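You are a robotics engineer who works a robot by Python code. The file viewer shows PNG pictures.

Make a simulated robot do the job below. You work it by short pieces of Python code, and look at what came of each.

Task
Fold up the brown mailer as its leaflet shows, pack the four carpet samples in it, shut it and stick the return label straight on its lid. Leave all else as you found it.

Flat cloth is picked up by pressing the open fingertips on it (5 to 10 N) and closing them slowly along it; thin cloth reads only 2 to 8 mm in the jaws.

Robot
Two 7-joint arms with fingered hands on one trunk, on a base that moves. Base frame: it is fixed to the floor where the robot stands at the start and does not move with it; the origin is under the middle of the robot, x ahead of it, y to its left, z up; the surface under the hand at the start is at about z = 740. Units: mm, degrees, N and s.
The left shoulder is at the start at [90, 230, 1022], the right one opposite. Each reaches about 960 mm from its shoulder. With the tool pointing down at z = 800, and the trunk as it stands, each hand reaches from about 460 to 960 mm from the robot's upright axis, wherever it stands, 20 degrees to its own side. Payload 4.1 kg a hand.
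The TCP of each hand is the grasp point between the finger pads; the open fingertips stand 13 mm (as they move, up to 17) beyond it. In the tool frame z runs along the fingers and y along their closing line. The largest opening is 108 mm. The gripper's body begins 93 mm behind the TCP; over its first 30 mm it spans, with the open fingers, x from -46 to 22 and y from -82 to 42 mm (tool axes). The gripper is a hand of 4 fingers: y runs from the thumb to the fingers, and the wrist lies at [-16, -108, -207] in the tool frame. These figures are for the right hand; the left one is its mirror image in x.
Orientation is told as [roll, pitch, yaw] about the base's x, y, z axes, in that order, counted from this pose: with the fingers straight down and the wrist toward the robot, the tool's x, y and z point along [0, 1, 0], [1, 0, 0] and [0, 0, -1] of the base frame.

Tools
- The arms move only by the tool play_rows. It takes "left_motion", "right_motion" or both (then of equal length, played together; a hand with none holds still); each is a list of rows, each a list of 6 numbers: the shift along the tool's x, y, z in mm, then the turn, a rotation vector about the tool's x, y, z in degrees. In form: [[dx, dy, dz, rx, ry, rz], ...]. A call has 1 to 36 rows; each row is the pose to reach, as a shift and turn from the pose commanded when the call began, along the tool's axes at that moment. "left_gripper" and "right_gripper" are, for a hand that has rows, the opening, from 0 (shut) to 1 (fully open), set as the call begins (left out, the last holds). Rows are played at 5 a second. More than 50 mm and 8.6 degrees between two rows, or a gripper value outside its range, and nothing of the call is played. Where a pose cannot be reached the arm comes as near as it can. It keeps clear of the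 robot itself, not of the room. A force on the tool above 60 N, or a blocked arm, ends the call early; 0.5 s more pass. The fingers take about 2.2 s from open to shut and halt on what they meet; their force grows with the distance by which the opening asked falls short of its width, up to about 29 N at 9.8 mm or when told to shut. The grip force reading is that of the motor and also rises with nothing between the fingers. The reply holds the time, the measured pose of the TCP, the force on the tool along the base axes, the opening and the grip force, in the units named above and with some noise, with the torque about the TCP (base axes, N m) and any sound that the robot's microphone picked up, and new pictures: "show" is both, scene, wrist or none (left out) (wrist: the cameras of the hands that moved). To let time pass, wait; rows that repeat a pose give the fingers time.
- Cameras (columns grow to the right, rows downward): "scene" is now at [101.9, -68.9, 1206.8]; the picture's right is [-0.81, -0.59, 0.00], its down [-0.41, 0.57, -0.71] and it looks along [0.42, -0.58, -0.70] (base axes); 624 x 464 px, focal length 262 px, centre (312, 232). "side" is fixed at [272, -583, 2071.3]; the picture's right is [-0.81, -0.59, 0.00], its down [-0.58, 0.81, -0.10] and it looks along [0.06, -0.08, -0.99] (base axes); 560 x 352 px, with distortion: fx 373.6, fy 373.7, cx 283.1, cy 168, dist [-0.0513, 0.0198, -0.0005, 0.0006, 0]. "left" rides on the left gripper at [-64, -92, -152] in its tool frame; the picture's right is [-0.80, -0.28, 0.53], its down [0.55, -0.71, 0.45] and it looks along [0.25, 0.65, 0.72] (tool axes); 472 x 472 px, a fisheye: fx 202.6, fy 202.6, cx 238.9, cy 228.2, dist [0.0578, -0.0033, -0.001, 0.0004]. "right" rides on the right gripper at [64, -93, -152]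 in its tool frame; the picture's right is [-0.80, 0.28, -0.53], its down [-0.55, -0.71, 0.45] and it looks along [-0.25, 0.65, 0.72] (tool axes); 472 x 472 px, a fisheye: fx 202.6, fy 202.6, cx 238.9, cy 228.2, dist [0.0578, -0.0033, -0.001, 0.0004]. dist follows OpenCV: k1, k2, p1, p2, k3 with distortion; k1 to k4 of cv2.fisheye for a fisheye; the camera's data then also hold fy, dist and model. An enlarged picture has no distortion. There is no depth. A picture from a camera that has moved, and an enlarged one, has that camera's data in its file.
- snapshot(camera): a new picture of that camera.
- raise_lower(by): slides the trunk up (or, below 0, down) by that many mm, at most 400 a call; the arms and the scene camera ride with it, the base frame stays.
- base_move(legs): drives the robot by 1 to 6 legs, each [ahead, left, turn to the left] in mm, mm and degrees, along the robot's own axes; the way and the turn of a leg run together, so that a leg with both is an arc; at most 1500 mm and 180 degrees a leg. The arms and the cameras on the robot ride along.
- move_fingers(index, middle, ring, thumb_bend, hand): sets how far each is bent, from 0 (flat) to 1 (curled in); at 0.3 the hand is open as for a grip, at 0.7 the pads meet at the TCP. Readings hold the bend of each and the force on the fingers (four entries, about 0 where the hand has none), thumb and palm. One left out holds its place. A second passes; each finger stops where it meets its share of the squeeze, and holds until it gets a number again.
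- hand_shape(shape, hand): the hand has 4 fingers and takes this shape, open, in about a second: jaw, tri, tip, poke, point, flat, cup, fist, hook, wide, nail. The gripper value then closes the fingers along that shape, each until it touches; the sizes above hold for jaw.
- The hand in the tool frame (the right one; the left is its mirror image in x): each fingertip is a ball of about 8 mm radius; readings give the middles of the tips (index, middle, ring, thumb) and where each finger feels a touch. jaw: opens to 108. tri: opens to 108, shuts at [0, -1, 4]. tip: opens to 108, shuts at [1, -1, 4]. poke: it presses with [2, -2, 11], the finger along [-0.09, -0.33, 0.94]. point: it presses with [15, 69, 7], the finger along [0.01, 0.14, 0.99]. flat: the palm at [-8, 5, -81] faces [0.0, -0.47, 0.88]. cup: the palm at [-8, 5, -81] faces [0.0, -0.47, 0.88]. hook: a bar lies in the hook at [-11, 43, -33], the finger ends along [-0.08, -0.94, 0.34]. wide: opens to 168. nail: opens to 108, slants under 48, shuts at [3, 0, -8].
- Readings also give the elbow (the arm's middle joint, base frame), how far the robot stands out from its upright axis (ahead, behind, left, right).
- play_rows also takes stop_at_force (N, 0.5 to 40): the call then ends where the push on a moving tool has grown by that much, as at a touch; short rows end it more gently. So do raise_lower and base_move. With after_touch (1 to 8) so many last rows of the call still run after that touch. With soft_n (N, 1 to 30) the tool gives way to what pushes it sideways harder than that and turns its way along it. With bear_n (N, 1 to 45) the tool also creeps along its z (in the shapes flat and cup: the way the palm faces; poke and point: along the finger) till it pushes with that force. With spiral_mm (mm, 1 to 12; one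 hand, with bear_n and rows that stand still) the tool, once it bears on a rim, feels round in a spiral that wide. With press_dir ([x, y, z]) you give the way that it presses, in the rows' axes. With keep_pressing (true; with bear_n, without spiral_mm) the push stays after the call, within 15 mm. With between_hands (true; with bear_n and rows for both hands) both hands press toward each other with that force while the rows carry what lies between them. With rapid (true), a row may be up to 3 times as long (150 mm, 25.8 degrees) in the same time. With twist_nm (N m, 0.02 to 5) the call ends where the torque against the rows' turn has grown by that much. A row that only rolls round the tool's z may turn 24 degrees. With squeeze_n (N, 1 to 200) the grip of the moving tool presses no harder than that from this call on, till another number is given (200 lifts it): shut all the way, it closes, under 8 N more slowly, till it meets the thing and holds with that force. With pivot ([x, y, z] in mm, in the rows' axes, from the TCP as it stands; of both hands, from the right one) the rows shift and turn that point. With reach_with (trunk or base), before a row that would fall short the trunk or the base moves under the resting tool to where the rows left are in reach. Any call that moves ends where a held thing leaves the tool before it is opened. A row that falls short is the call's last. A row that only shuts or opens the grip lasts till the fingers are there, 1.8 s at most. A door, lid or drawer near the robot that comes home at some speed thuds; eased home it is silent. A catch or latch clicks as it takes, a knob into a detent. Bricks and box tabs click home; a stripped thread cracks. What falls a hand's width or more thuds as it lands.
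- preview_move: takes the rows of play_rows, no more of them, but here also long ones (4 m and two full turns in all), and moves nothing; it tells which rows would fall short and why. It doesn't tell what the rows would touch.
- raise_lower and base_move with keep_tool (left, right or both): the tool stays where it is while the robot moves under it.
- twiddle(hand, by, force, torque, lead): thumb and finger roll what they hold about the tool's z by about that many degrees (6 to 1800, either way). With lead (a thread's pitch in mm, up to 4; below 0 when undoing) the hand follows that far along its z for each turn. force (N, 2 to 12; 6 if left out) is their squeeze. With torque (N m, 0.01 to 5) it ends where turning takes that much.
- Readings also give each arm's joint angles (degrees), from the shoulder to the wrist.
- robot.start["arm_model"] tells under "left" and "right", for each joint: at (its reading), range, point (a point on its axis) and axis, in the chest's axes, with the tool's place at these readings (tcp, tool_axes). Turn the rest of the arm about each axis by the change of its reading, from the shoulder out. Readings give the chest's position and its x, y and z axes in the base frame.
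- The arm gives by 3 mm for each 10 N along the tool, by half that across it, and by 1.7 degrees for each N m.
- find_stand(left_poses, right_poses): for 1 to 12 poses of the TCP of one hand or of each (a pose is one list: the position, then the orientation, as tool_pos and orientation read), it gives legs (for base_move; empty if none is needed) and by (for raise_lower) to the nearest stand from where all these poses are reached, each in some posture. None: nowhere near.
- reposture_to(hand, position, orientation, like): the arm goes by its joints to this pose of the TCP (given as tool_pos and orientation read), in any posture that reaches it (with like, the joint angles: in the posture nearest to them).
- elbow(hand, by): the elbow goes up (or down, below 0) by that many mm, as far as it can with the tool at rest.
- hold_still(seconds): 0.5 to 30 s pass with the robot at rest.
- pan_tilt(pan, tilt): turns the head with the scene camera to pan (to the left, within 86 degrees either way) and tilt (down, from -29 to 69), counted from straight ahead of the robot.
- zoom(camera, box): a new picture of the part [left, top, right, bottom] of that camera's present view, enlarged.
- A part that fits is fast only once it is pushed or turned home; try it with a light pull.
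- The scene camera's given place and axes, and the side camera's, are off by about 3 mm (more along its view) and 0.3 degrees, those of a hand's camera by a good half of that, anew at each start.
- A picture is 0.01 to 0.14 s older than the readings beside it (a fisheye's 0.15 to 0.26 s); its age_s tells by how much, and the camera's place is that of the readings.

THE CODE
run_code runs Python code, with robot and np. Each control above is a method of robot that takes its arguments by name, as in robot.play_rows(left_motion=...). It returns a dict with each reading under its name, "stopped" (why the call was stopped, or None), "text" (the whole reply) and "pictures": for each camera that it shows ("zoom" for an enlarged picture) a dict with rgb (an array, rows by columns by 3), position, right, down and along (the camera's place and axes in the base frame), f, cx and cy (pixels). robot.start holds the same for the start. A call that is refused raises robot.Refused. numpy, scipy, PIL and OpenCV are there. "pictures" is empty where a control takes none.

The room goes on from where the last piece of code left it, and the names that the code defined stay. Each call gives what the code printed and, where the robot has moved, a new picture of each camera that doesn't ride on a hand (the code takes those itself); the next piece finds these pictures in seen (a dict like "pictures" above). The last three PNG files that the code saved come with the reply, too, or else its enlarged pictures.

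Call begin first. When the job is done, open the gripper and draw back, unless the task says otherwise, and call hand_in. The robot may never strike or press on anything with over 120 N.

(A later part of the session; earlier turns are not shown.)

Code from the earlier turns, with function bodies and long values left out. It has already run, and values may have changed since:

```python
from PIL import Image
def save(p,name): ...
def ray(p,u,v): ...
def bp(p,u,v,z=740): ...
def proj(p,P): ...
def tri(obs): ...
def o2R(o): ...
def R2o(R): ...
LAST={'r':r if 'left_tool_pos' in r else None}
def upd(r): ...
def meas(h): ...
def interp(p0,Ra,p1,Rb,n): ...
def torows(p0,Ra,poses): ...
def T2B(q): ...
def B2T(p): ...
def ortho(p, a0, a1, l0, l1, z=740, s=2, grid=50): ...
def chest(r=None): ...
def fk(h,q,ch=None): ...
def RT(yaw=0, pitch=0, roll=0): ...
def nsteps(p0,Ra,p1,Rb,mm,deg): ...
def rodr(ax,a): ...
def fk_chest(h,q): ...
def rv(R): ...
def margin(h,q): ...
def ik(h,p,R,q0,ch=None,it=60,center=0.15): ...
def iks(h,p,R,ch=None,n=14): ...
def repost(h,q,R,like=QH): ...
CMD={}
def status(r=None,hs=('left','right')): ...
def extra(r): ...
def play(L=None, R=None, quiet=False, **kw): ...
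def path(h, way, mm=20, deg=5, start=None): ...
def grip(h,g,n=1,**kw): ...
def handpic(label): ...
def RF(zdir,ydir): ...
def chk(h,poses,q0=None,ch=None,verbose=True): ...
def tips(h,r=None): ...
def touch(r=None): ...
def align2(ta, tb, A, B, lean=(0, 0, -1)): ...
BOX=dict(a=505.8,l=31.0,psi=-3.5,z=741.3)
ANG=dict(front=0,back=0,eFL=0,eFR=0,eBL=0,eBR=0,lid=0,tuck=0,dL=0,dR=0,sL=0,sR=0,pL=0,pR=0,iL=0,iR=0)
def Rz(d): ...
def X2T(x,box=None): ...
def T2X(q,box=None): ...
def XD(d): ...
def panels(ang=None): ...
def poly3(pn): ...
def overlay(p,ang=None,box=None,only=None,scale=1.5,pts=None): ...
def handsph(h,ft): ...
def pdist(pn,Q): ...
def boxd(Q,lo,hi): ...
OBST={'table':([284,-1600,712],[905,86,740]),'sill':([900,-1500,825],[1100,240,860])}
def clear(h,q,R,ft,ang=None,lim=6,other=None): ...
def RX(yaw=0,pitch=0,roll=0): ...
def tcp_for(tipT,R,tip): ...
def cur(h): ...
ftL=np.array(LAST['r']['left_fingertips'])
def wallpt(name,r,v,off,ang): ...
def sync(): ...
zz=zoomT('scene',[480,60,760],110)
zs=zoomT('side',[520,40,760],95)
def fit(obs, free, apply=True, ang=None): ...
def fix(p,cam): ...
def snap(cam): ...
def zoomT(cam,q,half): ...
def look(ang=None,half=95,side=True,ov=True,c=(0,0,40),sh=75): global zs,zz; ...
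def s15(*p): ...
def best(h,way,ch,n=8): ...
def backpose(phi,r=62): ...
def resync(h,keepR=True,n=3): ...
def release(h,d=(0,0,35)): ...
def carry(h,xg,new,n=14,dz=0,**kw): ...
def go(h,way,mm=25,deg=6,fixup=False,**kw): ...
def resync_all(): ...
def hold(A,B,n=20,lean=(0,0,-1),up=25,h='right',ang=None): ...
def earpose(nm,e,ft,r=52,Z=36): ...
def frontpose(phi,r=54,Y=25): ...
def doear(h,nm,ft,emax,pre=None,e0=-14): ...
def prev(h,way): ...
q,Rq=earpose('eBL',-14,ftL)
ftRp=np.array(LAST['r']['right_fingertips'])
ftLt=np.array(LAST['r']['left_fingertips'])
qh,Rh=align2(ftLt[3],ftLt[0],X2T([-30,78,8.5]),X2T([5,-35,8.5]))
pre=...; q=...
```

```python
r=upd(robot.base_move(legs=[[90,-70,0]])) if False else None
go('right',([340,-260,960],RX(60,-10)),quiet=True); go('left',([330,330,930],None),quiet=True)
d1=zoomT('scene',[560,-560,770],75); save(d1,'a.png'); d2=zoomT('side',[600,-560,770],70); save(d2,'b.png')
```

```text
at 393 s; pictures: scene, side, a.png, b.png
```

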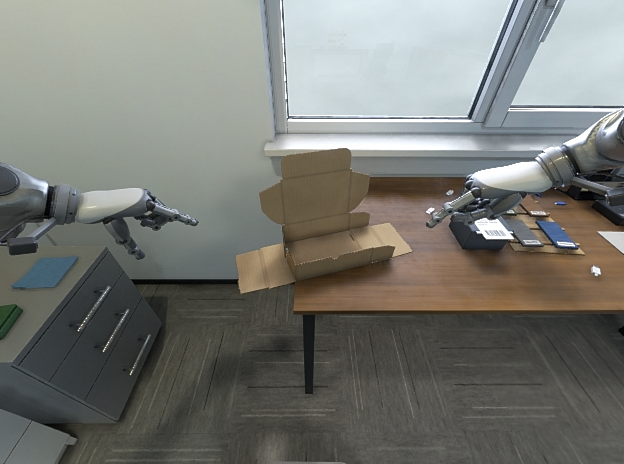

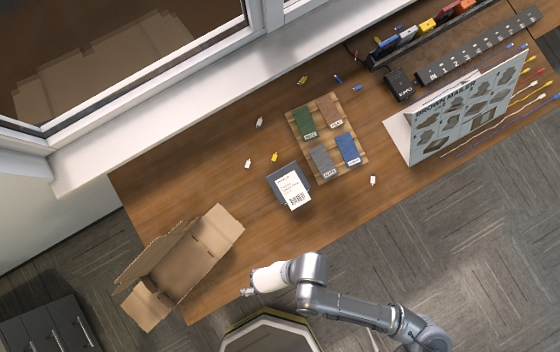

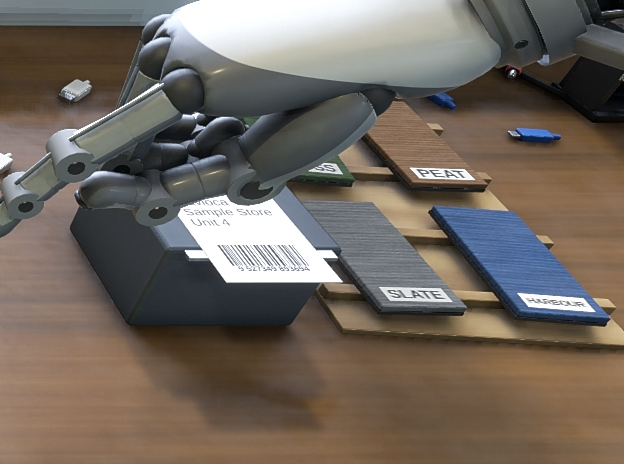

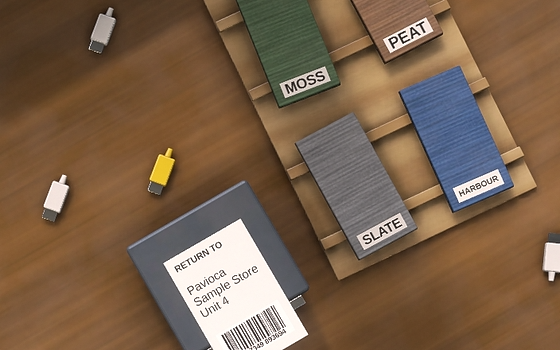

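```python
for n,a,b in [('label FR',(341,282),(308,334)),('disp FR top',(341,251),(309,289)),('slate FL',(382,308),(358,256)),('slate FR',(466,308),(417,227)),('harb FR',(610,318),(513,185))]:
    x,e=tri([(d1,*a),(d2,*b)]); print(n,B2T(x),e)
print([B2T(bp(d2,u,v,825)) for u,v in[(128,249),(245,181),(309,289)]], B2T(bp(d1,128,325,740)))
OBST['disp']=([450,-545,740],[630,-412,835])
r=upd(robot.base_move(legs=[[100,-90,0]])); print(r['stopped'],B2T([*r['robot x, y, heading'][:2],0])); resync_all()
prev('left',[(qh+[0,0,110],Rh),(qh,Rh)])
for nm in('eFR','eBR'):
    q,R=earpose(nm,-14,ftRp)
    prev('right',[(q+XD([0,-40,60]),R)]+[earpose(nm,e,ftRp) for e in(-14,45,90,126)])
    print([clear('right',*earpose(nm,e,ftRp),ftRp,{nm:max(e,0)},lim=15) for e in(-14,45,90)])
```

```text
label FR [ 467.9 -508.   808.5] [0.4, 0.4]
disp FR top [ 500.9 -527.7  806.1] [0.4, 0.4]
slate FL [ 504.9 -586.8  749.1] [1.8, 1.8]
slate FR [ 502.7 -644.8  751.2] [0.8, 0.8]
harb FR [ 493.7 -739.2  751.2] [1.1, 1.1]
[array([ 604.1, -408.6,  825. ]), array([ 607. , -523.1,  825. ]), array([ 501. , -525.7,  825. ])] [ 494.3 -407.3  740. ]
None [-92.9 -56.2   0. ]
every row is in reach
every row is in reach
['eFR/index2:13 disp/wrist:-3', 'eFR/index2:0 disp/wrist:12', 'eFR/index2:0']
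right hand would fall short: row 1, 2, 3 (row 1: the arm is stretched; short by 44.0 mm and 6.0 degrees; another posture of the arm reaches the last pose; with reach_with the robot looks for a place from which the rows are in reach)
['eBR/index2:13', 'eBR/index2:0', 'eBR/index2:0']
at 400 s; pictures: scene, side
```

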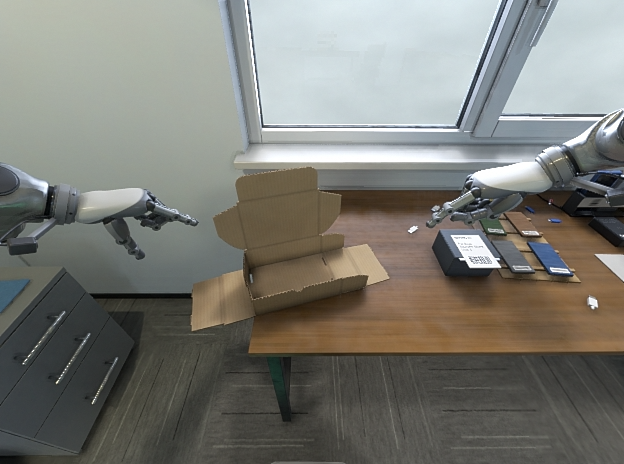

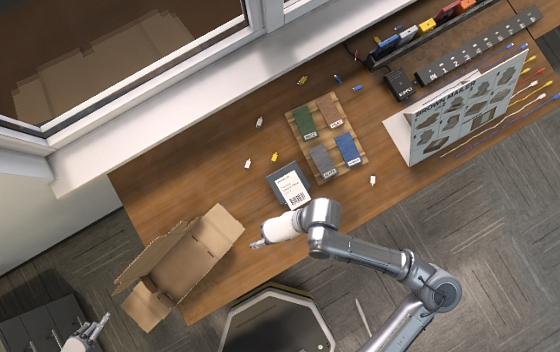

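```python
OBST['disp']=([462,-535,740],[615,-400,812])
def earpose(nm,e,ft,r=52,Z=36):
    s=1 if nm[2]=='L' else -1; f=1 if nm[1]=='F' else -1
    yaw=-s*(np.interp(e,[0,90,130],[62,72,80]) if f==1 else np.interp(e,[0,40,90,130],[82,78,70,70]))
    R=RX(yaw,np.interp(e,[0,90,130],[-12,-14,-12]))
    return tcp_for(wallpt(nm,r,Z,-9.3,{nm:e}),R,ft[0]),R
ok=True
for nm in('eFR','eBR'):
    q,R=earpose(nm,-14,ftRp)
    ok&=prev('right',[(q+XD([0,-40,60]),R)]+[earpose(nm,e,ftRp) for e in(-14,45,90,126)])
    print([clear('right',*earpose(nm,e,ftRp),ftRp,{nm:max(e,0)},lim=15) for e in(-14,0,20,45,90,126)])
if ok:
    hold((-30,78),(5,-35),h='left',up=110,n=16)
    look(half=130,sh=90)
```

```text
every row is in reach
['eFR/index2:13', 'eFR/index2:0 eFR/index1:12', 'eFR/index2:0 eFR/index1:13', 'eFR/index2:0 eFR/index1:15', 'eFR/index2:1 eFR/index1:15', 'eFR/index2:0 eFR/index1:11']
every row is in reach
['eBR/index2:11', 'eBR/index2:-1 eBR/index1:9', 'eBR/index2:0 eBR/index1:11', 'eBR/index2:0 eBR/index1:13', 'eBR/index2:1', 'eBR/index2:1 eBR/index1:13']
hold [453.8  12.8 751.6] base/index2:0 base/thumb2:0 table/index2:2 table/thumb2:2
L [455.4   9.6 749.3] F [-1.7  2.3 17.7] w 96.5 ff [7.8, 0.0, 0.0, 0.0, 9.3, 0.0] q [108, 42, -143, 111, -32, -14, 147]
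at 413 s; pictures: scene, side, a.png, b.png
```

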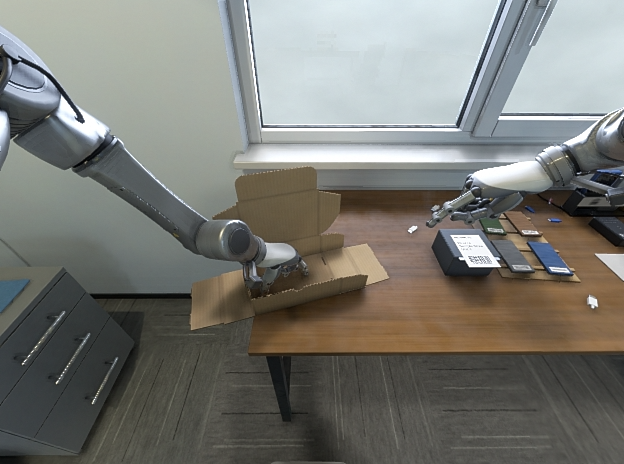

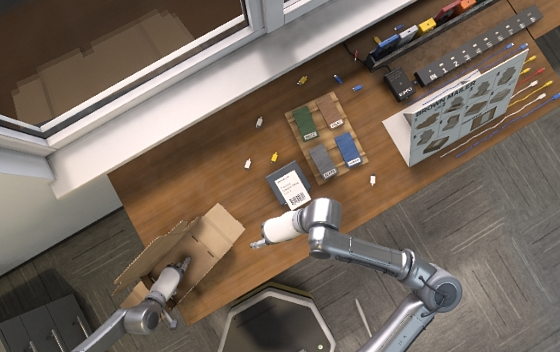

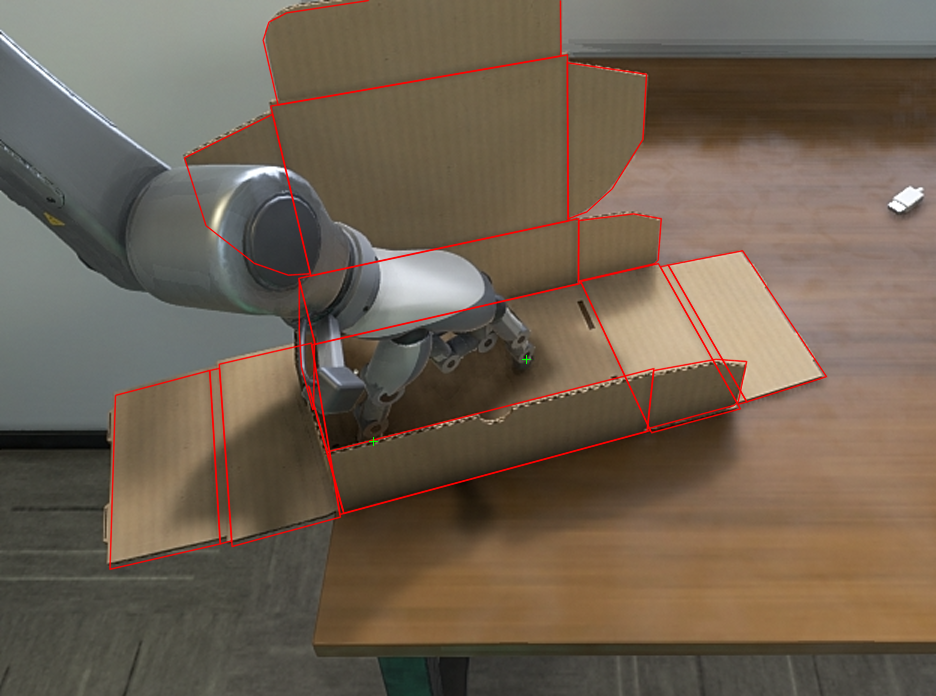

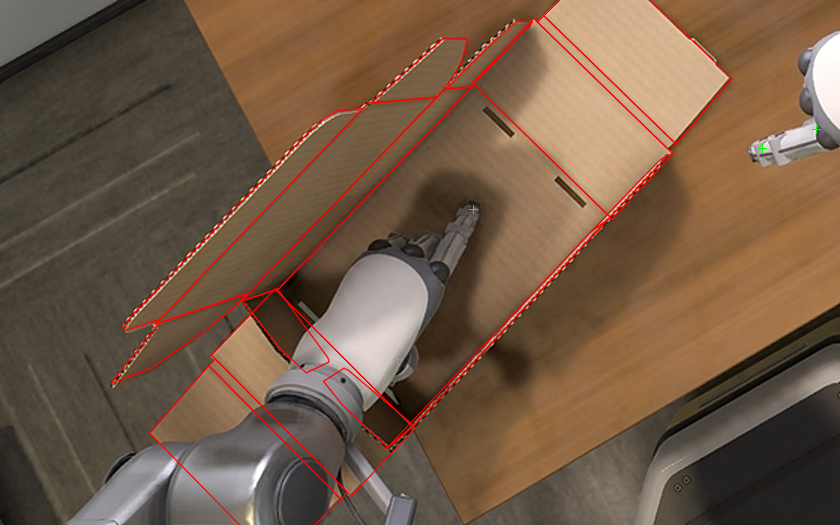

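```python
doear('right','eFR',ftRp,126); ANG['eFR']=85
q,Rq=earpose('eBR',-14,ftRp)
doear('right','eBR',ftRp,127,pre=[(q+XD([-30,-70,60]),Rq)]); ANG['eBR']=85
look(half=130,sh=90)
```

```text
R [ 498.6 -156.2  760.3] F [0.5 0.5 0.3] w 0.2 ff [0.8, 0.0, 0.0, 0.0, 0.1, 0.0] q [49, 49, -47, 103, 104, -62, -49]
{'left': [[-2.3, 60.8, 9.7], None, None, [5.5, -67.3, 7.6]], 'right': [[20.0, 73.7, 6.4], None, None, None]}
R [ 533.9 -281.4  806.8] F [ 0.3 -0.2 -0.4] w 103.7 ff [0.0, 0.1, 0.0, 0.0, 0.1, 0.1] q [47, 60, -39, 95, 116, -68, -58]
R [ 537.6 -143.   763.6] F [ 0.2 -1.  -0.3] w 0.0 ff [0.9, 0.0, 0.0, 0.0, 0.1, 0.0] q [51, 47, -49, 99, 100, -58, -42]
{'left': [[-3.1, 60.5, 9.5], None, None, [4.9, -67.0, 8.8]], 'right': [[11.0, 74.9, 5.7], None, None, None]}
  !! off target right [-4.  -3.3  0.2]
R [ 572.6 -270.8  811.2] F [-0.1 -0.3  0.3] w 0.0 ff [0.1, 0.0, 0.0, 0.1, 0.1, 0.0] q [51, 54, -38, 87, 113, -70, -57]
at 448 s; pictures: scene, side, c.png, a.png, b.png
```

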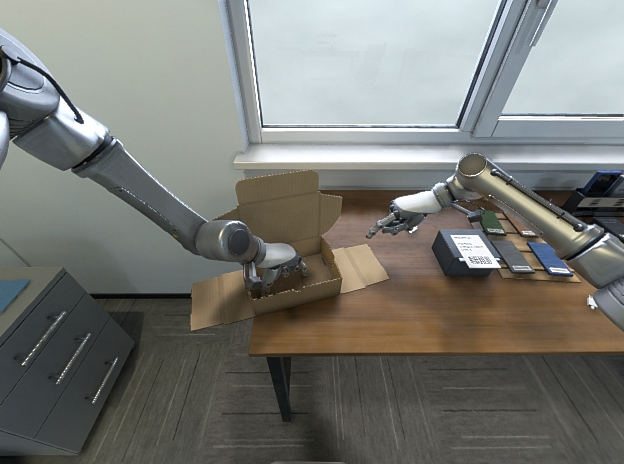

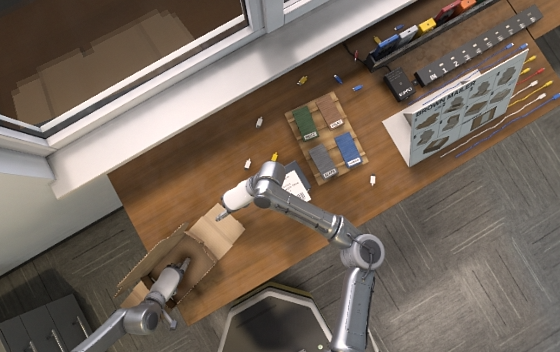

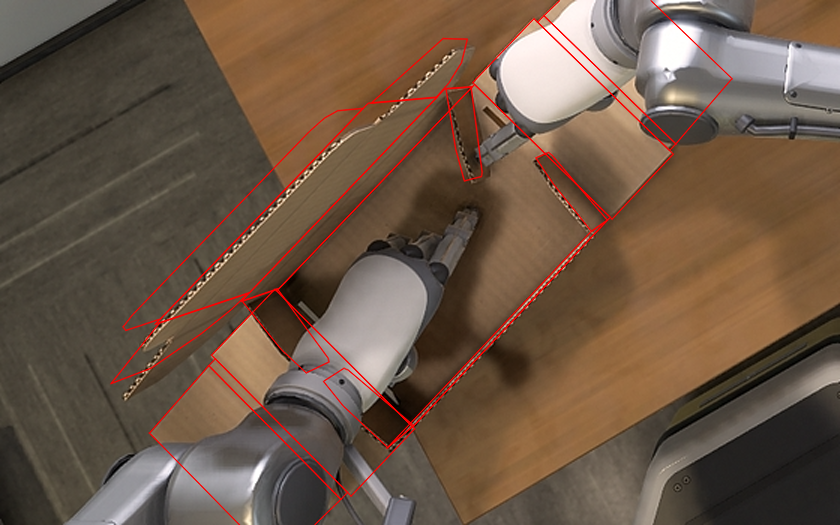

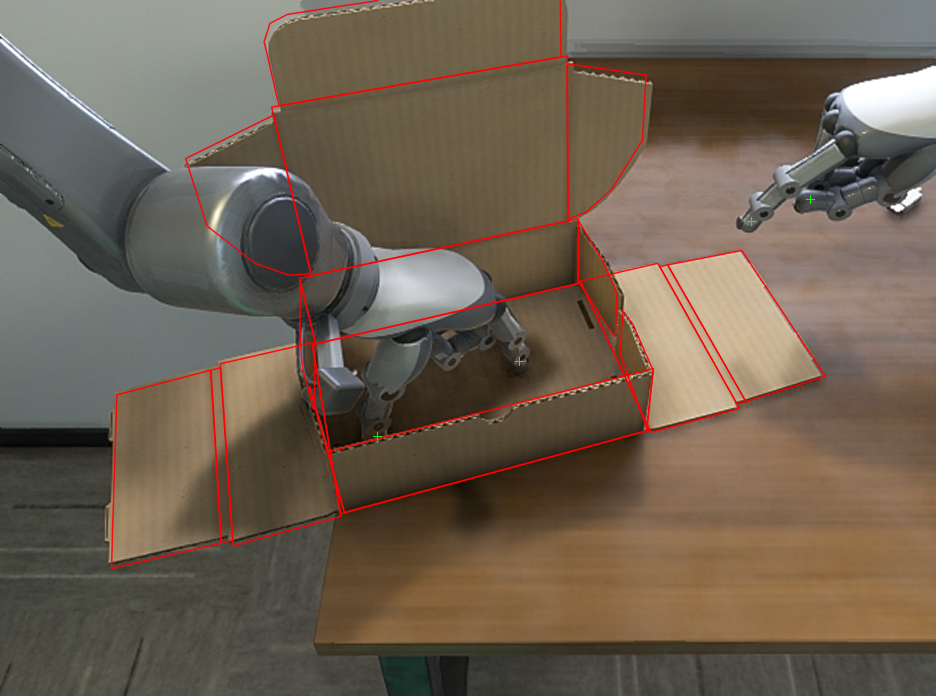

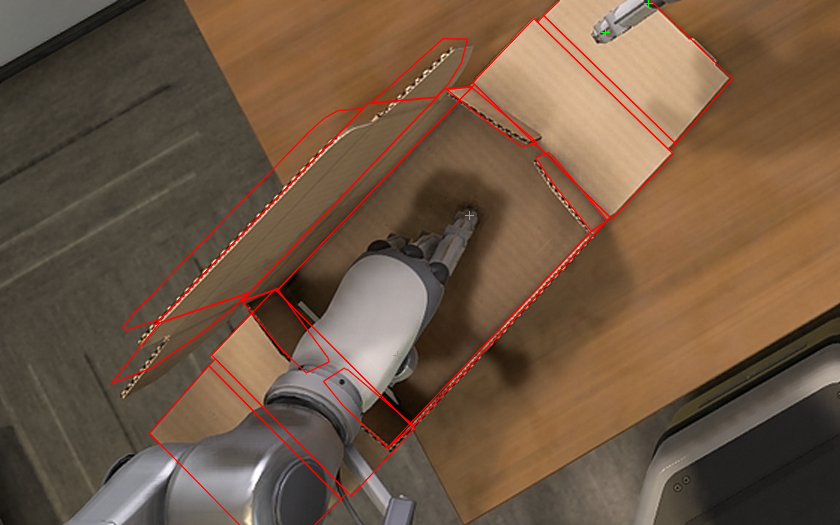

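```python
ANG.update(back=89.5,lid=0.5,eBR=80,eFR=86)
def jawtips(h,w):
    sg=1 if h=='right' else -1; t=w/108
    return np.array([[9,7+w/2,4],[-10,8+w/2,4],[-28,7.5+w/2,0],[1-8*t,-7.5-w/2,2.5]])*[sg,1,1]
def sideang(j,phi,th): return {'s'+j:phi,'p'+j:th/2,'i'+j:th/2}
def sidepose(j,phi,th,X=-15,pre=0.5):
    s=1 if j=='L' else -1; h='left' if s==1 else 'right'
    A=sideang(j,phi,th); d=np.interp(th,[0,120,180],[46,46,40])
    o,u,v,n,_=panels(A)['i'+j]; f=o+u*d+v*X-n*8.8
    if th<=75:
        pit=np.interp(phi,[-20,20,60,90],[-58,-55,-45,-36]); w=58
    else:
        pit=np.interp(th,[75,90,120,150,180],[-36,-31,-20,-10,-4])
        w=(s*(s*(108+8.8-pre)-f[1]))/np.cos(np.radians(pit))-15.5
    R=RX(-90*s,pit); ft=jawtips(h,w)
    return tcp_for(X2T(f),R,ft[1]),R,w,A
ANG.update(eFL=90,eBL=90)
qh,Rh=align2(*(lambda f:(f[3],f[0]))(jawtips('right',62)),X2T([-28,-86,8.5]),X2T([0,-15,8.5]))
ftRt=np.array([[1,38,4],[-9.8,-4,-50.8],[-26.6,-8.6,-59.4],[-3,-38.5,2.5]])
print('hold',clear('right',qh,Rh,ftRt,lim=10))
seq=[(-14,0),(0,0),(30,0),(60,0),(90,0),(90,30),(90,60),(90,75),(90,90),(90,105),(90,120),(90,135),(90,150),(90,165),(90,180)]
for phi,th_ in seq:
    q,R,w,A=sidepose('L',phi,th_); print(phi,th_,q,round(w),clear('left',q,R,jawtips('left',w),A,other=('right',qh,Rh,ftRt)),'|',clear('right',qh,Rh,ftRt,A,lim=-1))
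c,C=chest()
for d in ([0,0,0],[-80,80,0],[-80,80,-100],[-120,120,-50]):
    ch=(c+T2B(d),C); print(d,best('left',[sidepose('L',*p)[:2] for p in seq[::2]],ch)[:2], [(round(m),q.round()) for m,q,_ in iks('right',T2B(qh),Rh,ch)[:1]])
```

```text
hold base/index2:0 base/thumb2:0 eFR/thumb1:2 eFR/thumb2:2 table/index2:2 table/thumb2:2
-14 0 [376.  225.4 674.4] 58 iL/ring2:-8 iL/middle2:-8 iL/index2:-7 | 
0 0 [374.1 231.4 703.9] 58 iL/ring2:-9 iL/middle2:-7 iL/index2:-6 | 
30 0 [377.1 222.  767.3] 58 iL/ring2:-9 iL/middle2:-8 iL/index2:-8 iL/index1:6 | 
60 0 [388.6 186.  818.4] 58 iL/ring2:-3 iL/middle2:-3 iL/index2:-2 | 
90 0 [405.8 132.7 843.8] 58 iL/middle2:0 iL/index2:1 iL/ring2:3 | 
90 30 [413.7 107.9 841.8] 58 iL/middle2:0 iL/index2:0 iL/ring2:4 | 
90 60 [420.3  87.2 827.5] 58 iL/index2:0 iL/middle2:0 iL/ring2:4 | 
90 75 [422.6  80.1 816.7] 58 sL/thumb2:5 iL/index2:0 iL/middle2:0 iL/ring2:4 | 
90 90 [424.1  75.4 808.5] 54 eFL/thumb2:3 sL/thumb2:0 iL/index2:-1 iL/middle2:0 iL/ring2:3 | 
90 105 [424.4  74.5 799.2] 52 eFL/thumb2:3 sL/thumb2:0 iL/index2:-1 iL/middle2:0 iL/ring2:3 | 
90 120 [424.2  75.1 790.4] 47 eFL/thumb2:3 sL/thumb2:0 iL/index2:-1 iL/middle2:0 iL/ring2:2 | 
90 135 [423.4  77.7 783.5] 39 eFL/thumb2:2 sL/thumb2:0 iL/index2:-1 iL/middle2:0 iL/ring2:2 | 
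90 150 [422.2  81.3 778.3] 29 eFL/thumb2:2 sL/thumb2:0 iL/index2:-1 iL/middle2:0 iL/ring2:1 | 
90 165 [420.8  85.7 774.2] 19 eFL/thumb2:2 sL/thumb2:0 iL/index2:-1 iL/middle2:0 iL/ring2:0 | 
90 180 [419.3  90.5 772.4] 9 eFL/thumb2:2 eFL/index2:4 eFL/middle2:5 eFL/ring2:6 eBL/ring2:4 sL/thumb2:0 iL/index2:-1 iL/ring2:-1 iL/middle2:0 | 
[0, 0, 0] [(20, [17, 67, -68, 87, 14, 63, 29], [93, 66, -127, 116, -21, 5, 99], 933), (14, [-2, 26, 15, 94, 120, -85, -82], [31, 53, -37, 130, 71, -66, -8], 744)] [(32, array([ 38.,  23., -36., 111.,  58., -83., -13.]))]
[-80, 80, 0] [(37, [9, 30, -15, 69, -46, 70, 70], [84, 53, -105, 94, -53, 21, 135], 763), (25, [16, 48, -48, 76, -10, 57, 50], [93, 51, -122, 99, -20, 10, 108], 838)] [(45, array([ 56.,  44., -56.,  99.,  83., -58., -21.]))]
[-80, 80, -100] [(24, [17, 57, -45, 93, -7, 47, 56], [105, 56, -123, 102, -22, 17, 117], 790), (20, [8, 25, 10, 105, 112, -73, -66], [55, 47, -44, 118, 78, -68, 0], 648)] [(45, array([  89.,   54., -102.,   83.,  -41.,   38.,  123.]))]
[-120, 120, -50] [(28, [13, 17, 8, 94, 106, -75, -72], [55, 38, -47, 106, 72, -67, -5], 687), (27, [20, 44, -43, 79, -17, 51, 60], [98, 47, -120, 91, -21, 17, 115], 784)] [(51, array([ 60.,  46., -51.,  91.,  91., -64., -28.]))]
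at 448 s; pictures: none, as the robot has not moved
```

```python
release('left',(0,0,110)); go('left',([420,300,950],RT(-55,-15)),quiet=True)
q=B2T(CMD['right'][0]); go('right',([500,-270,950],RT(60,-5)),quiet=True)
r=upd(robot.base_move(legs=[[-100,100,0]])); print(r['stopped'],B2T([*r['robot x, y, heading'][:2],0])); resync_all()
upd(robot.hand_shape(shape='tip',hand='right')); grip('right',0.58,2,quiet=True); print(LAST['r']['right_fingertips'])
upd(robot.hand_shape(shape='jaw',hand='left')); grip('left',58/108,2,quiet=True); print(LAST['r']['left_fingertips'])
q0,Rq,_,_=sidepose('L',-17,0)
way=[(q0+XD([0,90,100]),Rq),(q0+XD([0,60,0]),Rq),(q0,Rq)]+[sidepose('L',*p)[:2] for p in seq[1:]]
prev('left',way); o=chk('left',path('left',way)); print([B2T(x[3][3]).round() for x in o[::8]])
hold((-26,-84),(0,-15),up=110,n=22)
look(half=120,sh=90)
```

```text
!! off target left [ 0.3  0.9 -8.2]
None [-187.4   48.1    0. ]
[[0.4, 37.6, 4.4], [-10.3, -4.3, -51.2], [-27.2, -8.0, -60.2], [-3.8, -38.8, 2.8]]
[[-8.3, 36.4, 3.5], [10.0, 37.1, 4.0], [26.5, 36.9, 0.4], [3.6, -35.9, 3.1]]
every row is in reach
left min margin 21 max err 0.0 end q [  97.   47. -126.   99.    1.    7.   91.] elbow [ 248.  440. 1171.] wrist [397. 212. 971.]
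[array([ -53.,  654., 1197.]), array([   6.,  653., 1023.]), array([ 31., 584., 875.]), array([ 39., 597., 900.]), array([119., 590., 995.]), array([ 186.,  534., 1013.]), array([ 245.,  454., 1154.])]
hold [476.3 -52.  753.4] base/index2:0 base/thumb2:0 eFR/thumb1:3 eFR/thumb2:4 table/index2:2 table/thumb2:2
R [476.1 -51.4 755.8] F [-1.8 -2.8 21.6] w 55.7 ff [5.7, 0.1, 0.1, 0.1, 16.1, 0.0] q [58, 45, -55, 93, 91, -62, -33]
at 480 s; pictures: scene, side, a.png, b.png
```

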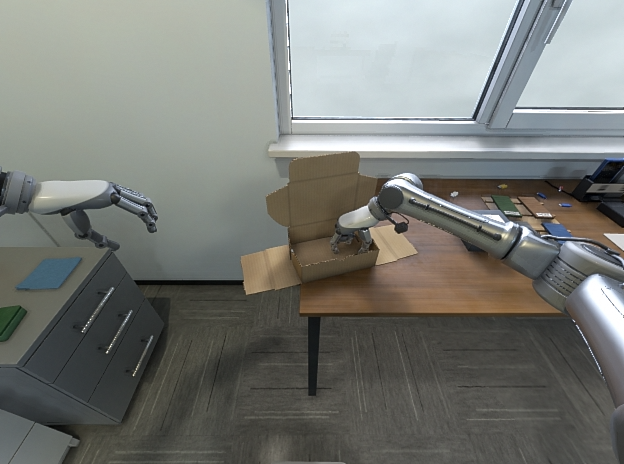

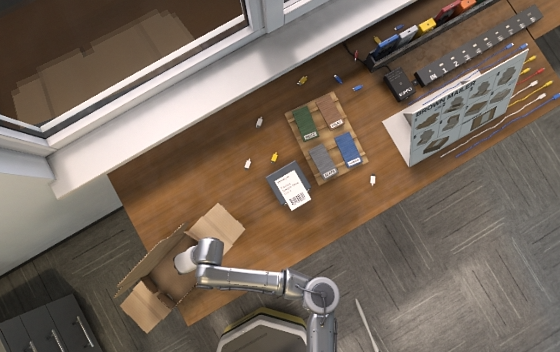

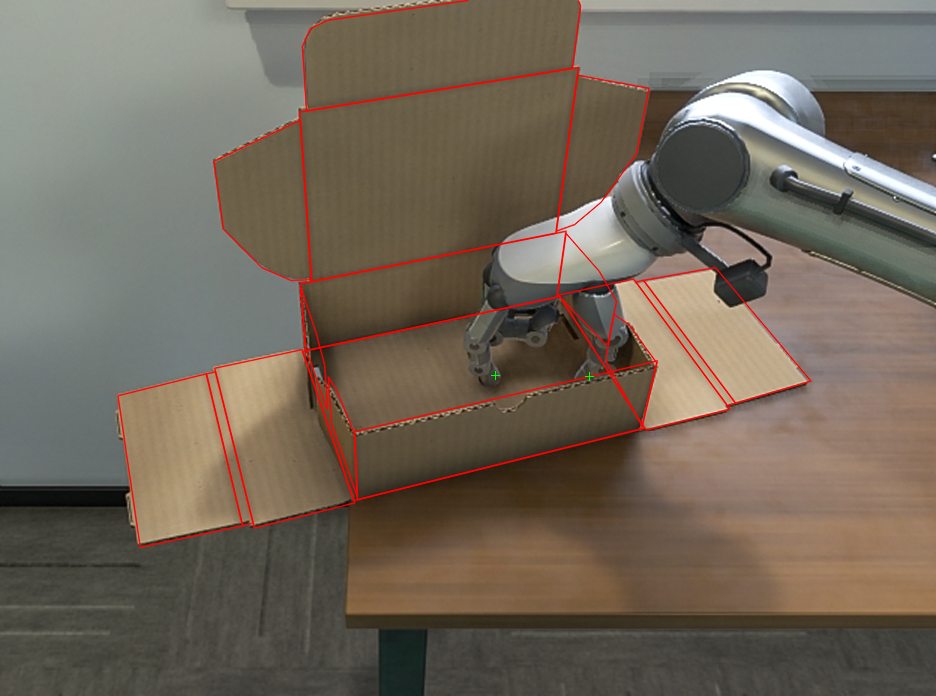

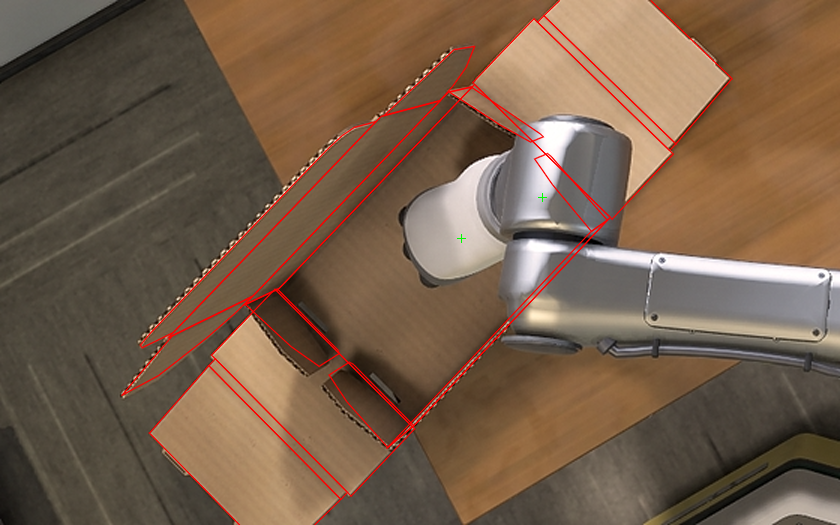

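```python
sc=fix(seen['scene'],'scene'); print(B2T(bp(sc,112,250,690)),B2T(bp(sc,58,365,690)))
q0,Rq,_,_=sidepose('L',-12,0)
way=[(q0+XD([0,60,120]),Rq),(q0+XD([0,48,20]),Rq)]
o=chk('left',path('left',way)); print(B2T(o[-1][3][3]),B2T(o[-1][3][4]),B2T(o[-1][3][5]))
print([clear('left',q,R,jawtips('left',58),lim=25) for q,R in way+[(q0+XD([0,40,-5]),Rq)]])
```

```text
[535.6 695.9 690. ] [183.  611.5 690. ]
left min margin 26 max err 0.0 end q [ 26.  59. -67.  83.  12.  56.  37.] elbow [ 31. 595. 895.] wrist [305. 499. 719.]
[ 31.5 595.3 894.5] [108.6 577.7 817.9] [305.2 498.9 718.9]
['', 'iL/middle2:18 iL/index2:19 iL/ring2:21 cabinet/wrist:12', 'iL/ring2:25 cabinet/wrist:17']
at 480 s; pictures: none, as the robot has not moved
```

```python
def sidepose(j,phi,th,X=-15,pre=0.5):
    s=1 if j=='L' else -1; h='left' if s==1 else 'right'
    A=sideang(j,phi,th); d=np.interp(th,[0,120,180],[46,46,40])
    o,u,v,n,_=panels(A)['i'+j]; f=o+u*d+v*X-n*8.8
    if th<=75:
        pit=np.interp(phi,[-20,20,60,90],[-52,-52,-45,-36]); w=58
    else:
        pit=np.interp(th,[75,90,120,150,180],[-36,-31,-20,-10,-4])
        w=(s*(s*(108+8.8-pre)-f[1]))/np.cos(np.radians(pit))-15.5
    R=RX(-s*np.interp(phi,[0,20,70],[66,66,90]),pit); ft=jawtips(h,w)
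    return tcp_for(X2T(f),R,ft[1]),R,w,A
q0,Rq,_,_=sidepose('L',-12,0)
way=[(q0+XD([0,55,120]),Rq),(q0+XD([0,50,20]),Rq),(q0+XD([0,42,-5]),Rq)]
o=chk('left',path('left',way)); print(B2T(o[-1][3][3]),B2T(o[-1][3][4]),B2T(o[-1][3][5]))
print([clear('left',q,R,jawtips('left',58),lim=25) for q,R in way+[(q0,Rq)]])
go('left',way[:1],fixup=True,quiet=True)
go('left',way[1:]+[(q0,Rq)],mm=10,stop_at_force=6)
if not LAST['r']['stopped']:
    go('left',[sidepose('L',p,0)[:2] for p in(0,10,20,30,40,50,55)],mm=8,deg=3); print(touch())
look(sideang('L',55,0),half=120,sh=90)
```

```text
left min margin 12 max err 0.0 end q [  8.  57. -50. 107.  36.  21.   6.] elbow [-58. 598. 855.] wrist [214. 442. 718.]
[-57.8 597.7 855.1] [ 19.9 548.6 794.4] [213.6 442.3 718. ]
['', 'iL/index2:14 iL/middle2:20', 'iL/index2:17 iL/index1:18 iL/middle2:24', 'iL/middle1:-11 iL/middle2:-10 iL/index1:-10 iL/index2:-10 iL/ring2:-7 iL/ring1:-7 iL/palm:24']
L [366.9 220.5 678.1] F [ 0.4 -0.  -0.3] w 57.1 ff [0.0, 0.3, 0.0, 0.0, 0.0, 0.0] q [41, 66, -90, 115, 88, 39, -32]
L [381.5 192.  809.3] F [0.  0.7 0.7] w 57.4 ff [0.0, 0.8, 0.1, 0.0, 0.1, 0.1] q [59, 74, -92, 122, 70, 23, -3]
{'left': [None, [9.4, 58.1, -4.9], None, None], 'right': [[3.8, 37.9, 12.8], None, None, [0.2, -44.3, 12.0]]}
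at 497 s; pictures: scene, side, a.png, b.png
```

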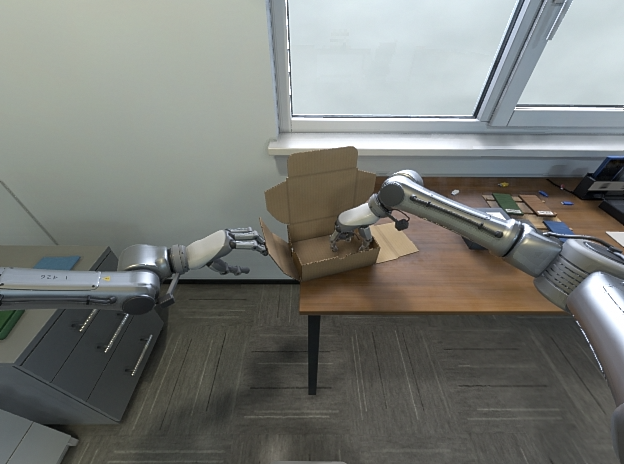

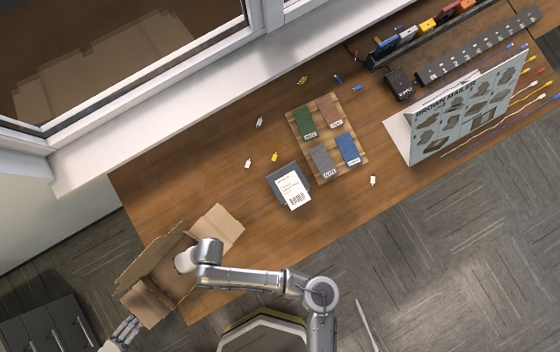

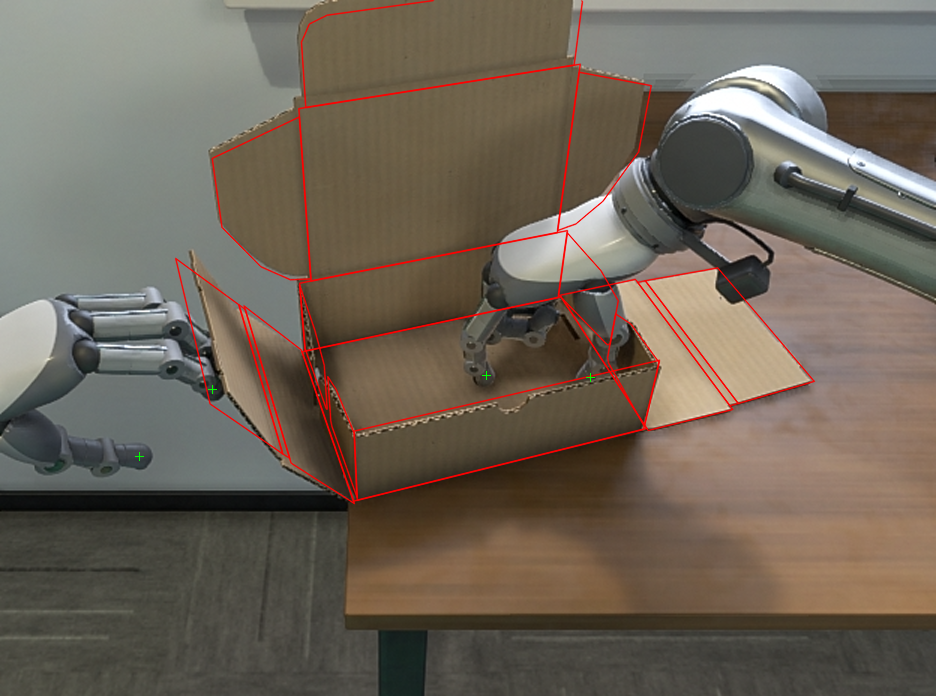

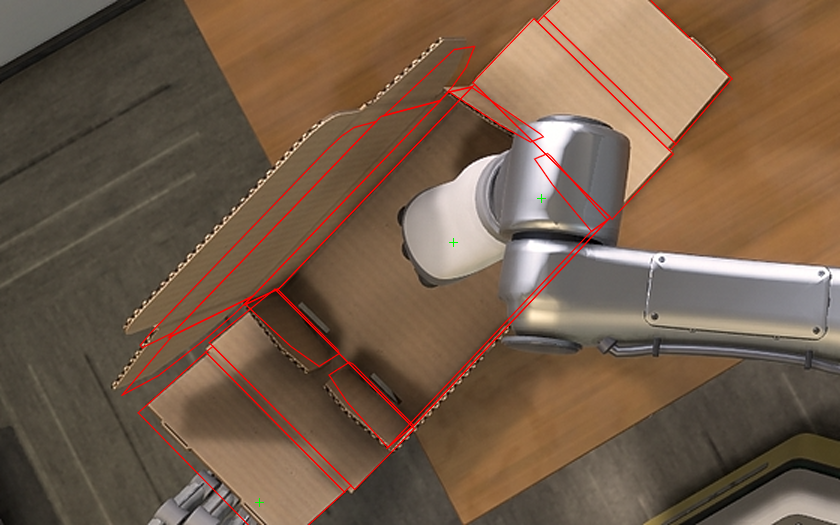

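```python
go('left',[sidepose('L',p,t)[:2] for p,t in((62,0),(70,2),(80,5),(90,8))],mm=5,deg=3); print(touch())
ANG.update(back=87,lid=0)
look(sideang('L',90,8),half=100,sh=60,c=(0,60,60))
save(zs,'c.png')
```

```text
L [406.8 125.8 842.6] F [-0.9  1.2 -0.5] w 57.2 ff [0.0, 0.9, 0.0, 0.0, 0.0, 0.0] q [75, 67, -99, 118, 61, 13, 15]
{'left': [None, [13.7, 43.6, 8.9], None, None], 'right': [[3.3, 38.8, 12.8], None, None, [0.5, -43.7, 12.0]]}
at 501 s; pictures: scene, side, a.png, b.png, c.png
```

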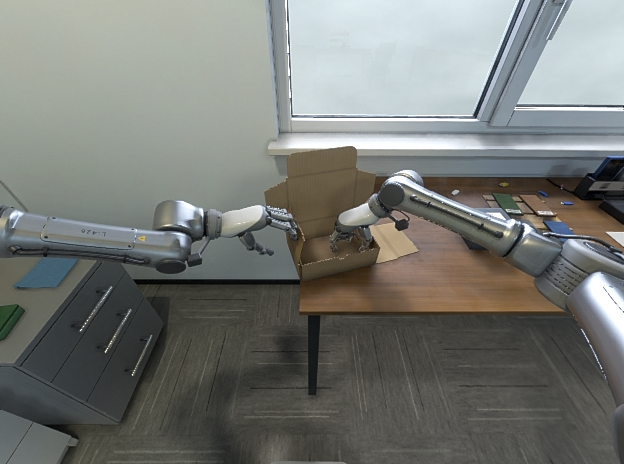

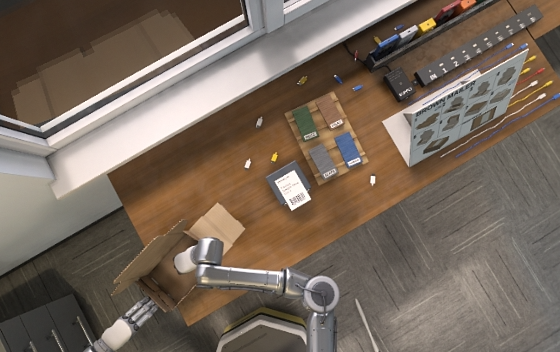

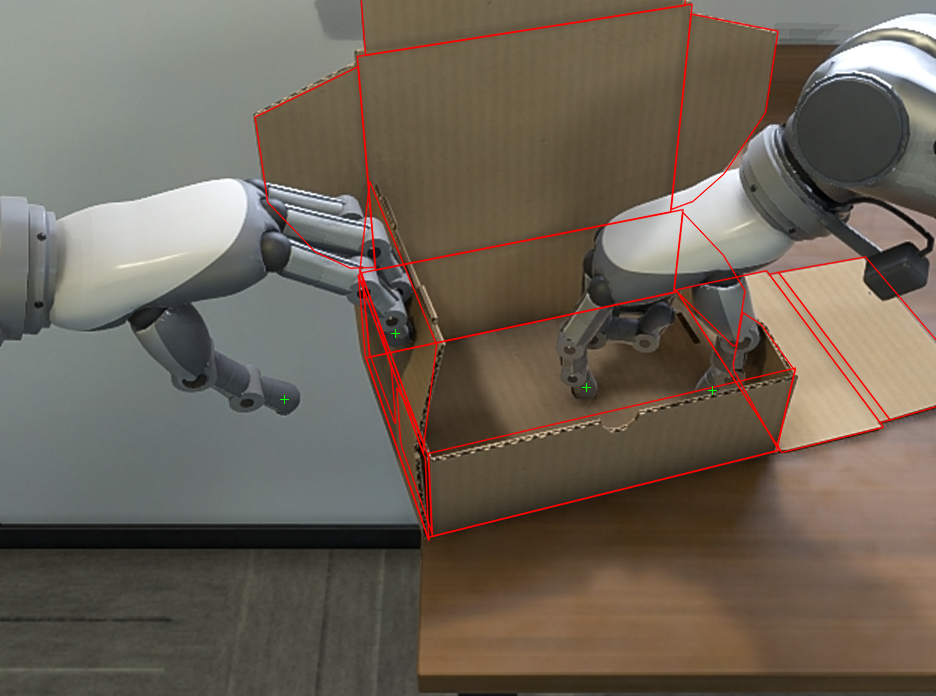

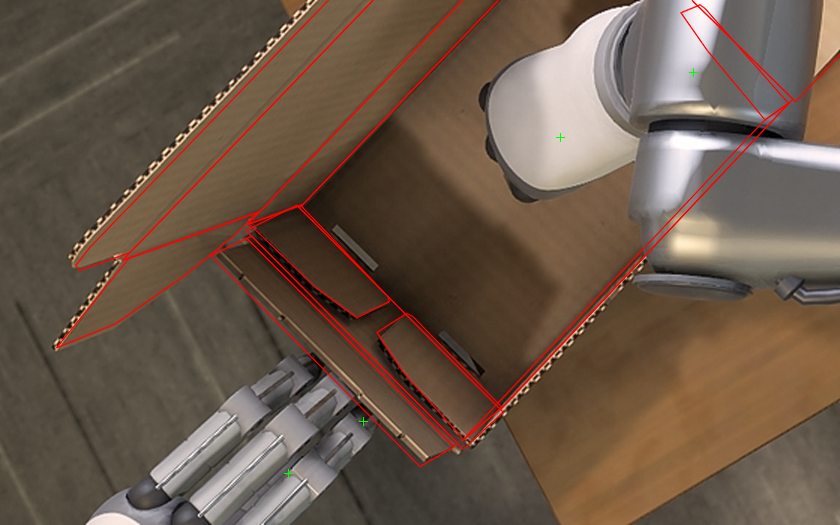

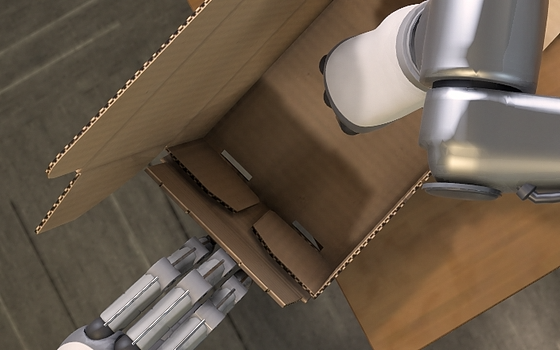

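```python
def roll(j,ths,**kw):
    h='left' if j=='L' else 'right'
    for t in ths:
        q,R,w,A=sidepose(j,90,t,**kw)
        r=play(**{h[0].upper():path(h,[(q,R)],4,3),h+'_gripper':float(np.clip(w/108,0,1))},quiet=True)
        tp=T2X(tips(h)); print(t,'w',round(w),r[h+'_width'],'F',T2X(B2T(r[h+'_force'])+X2T([0,0,0])),'ff',r[h+'_finger forces'],'mid',tp[1],'th',tp[3])
        if r['stopped']: break
go('left',[sidepose('L',90,t)[:2] for t in(20,35,50,62,75)],mm=5,deg=3); print(touch())
roll('L',[83,90])
look(sideang('L',90,90),half=100,sh=60,c=(0,60,60))
save(zz,'c.png')
```

```text
L [423.2  79.  813.8] F [-1.   1.3  1.9] w 58.4 ff [0.1, 1.8, 0.0, 0.0, 0.1, 0.1] q [68, 59, -89, 114, 63, 6, 10]
{'left': [None, [10.7, 36.7, 13.1], None, None], 'right': [[3.7, 37.0, 12.9], None, None, [-0.9, -43.6, 12.7]]}
83 w 53 52.2 F [-0.2  1.5  2.1] ff [0.1, 1.9, 0.0, 0.1, 0.1, 0.0] mid [-15.4  59.9  85.2] th [-22.5 117.1  47.6]
90 w 54 53.8 F [ 0.4 -0.5  1.4] ff [0.1, 1.8, 0.0, 0.1, 0.1, 0.1] mid [-14.5  57.6  79. ] th [-22.5 117.1  45. ]
at 506 s; pictures: scene, side, a.png, b.png, c.png
```

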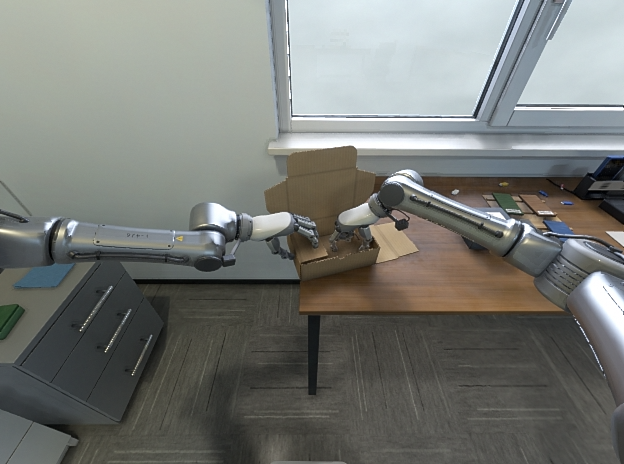

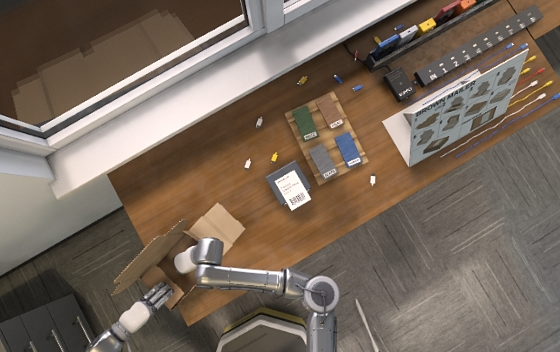

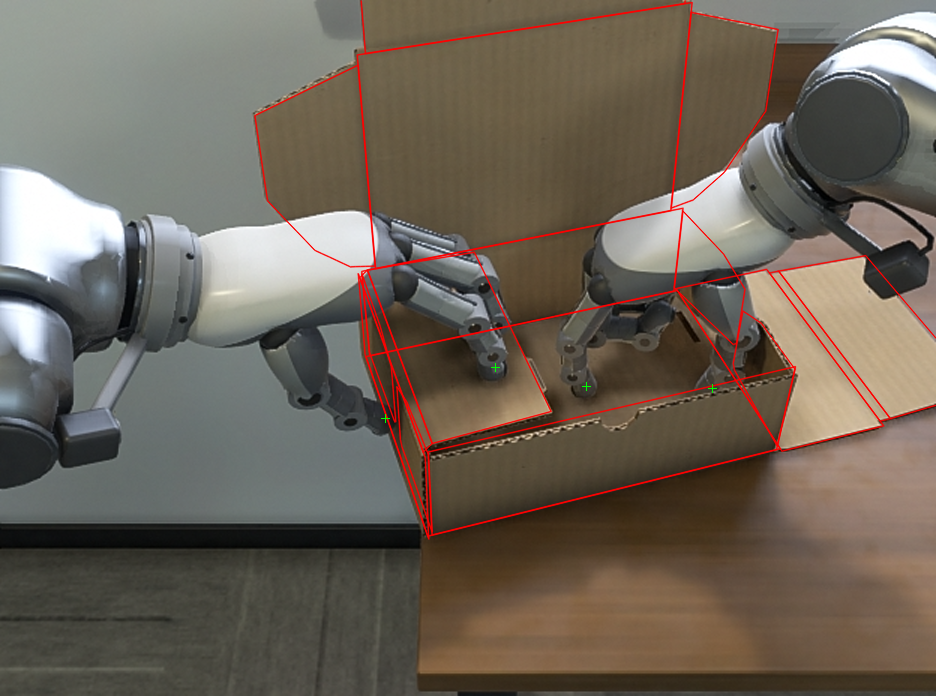

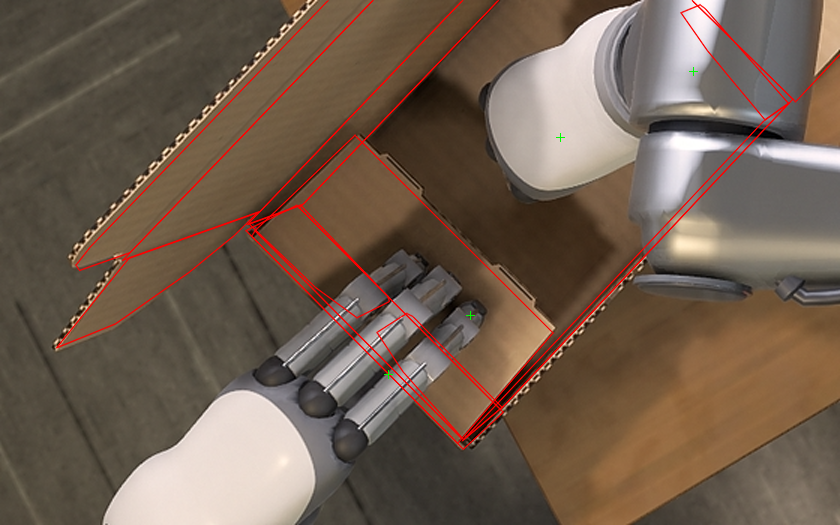

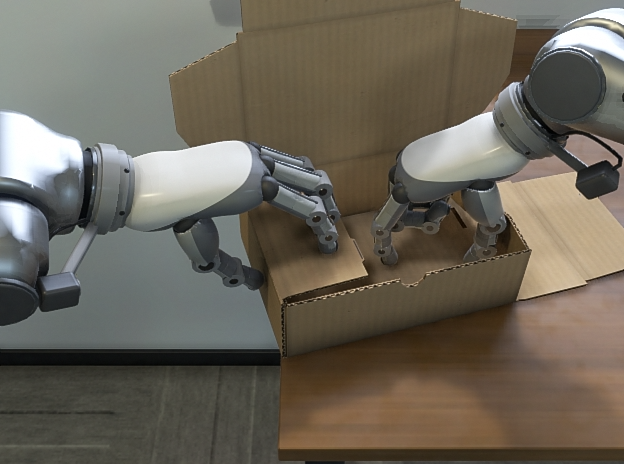

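```python
roll('L',[112,124,135,145,155],pre=1.5)
look(sideang('L',90,155),half=100,sh=60,c=(0,60,60))
```

```text
112 w 49 48.3 F [0.2 2.  3.9] ff [1.8, 0.0, 0.0, 0.0, 1.7, 0.1] mid [-14.7  58.2  61.3] th [-22.7 116.9  38.7]
124 w 44 44.6 F [0.7 2.8 4.7] ff [2.2, 0.1, 0.4, 0.0, 4.0, 0.0] mid [-15.4  60.1  53.9] th [-24.2 116.8  35.4]
135 w 38 40.0 F [-0.2  1.4  4.5] ff [2.3, 0.1, 0.8, 0.1, 3.5, 0.1] mid [-14.   62.9  45.2] th [-22.8 116.8  31.8]
145 w 32 34.7 F [1.8 1.1 3.4] ff [2.6, 0.1, 0.3, 0.0, 3.1, 0.0] mid [-16.   68.3  37.8] th [-25.5 116.8  28.9]
155 w 25 28.8 F [0.7 4.9 2.9] ff [2.6, 0.4, 0.0, 0.1, 8.8, 0.0] mid [-15.6  79.   31.9] th [-24.8 116.4  28.8]
at 511 s; pictures: scene, side, a.png, b.png
```

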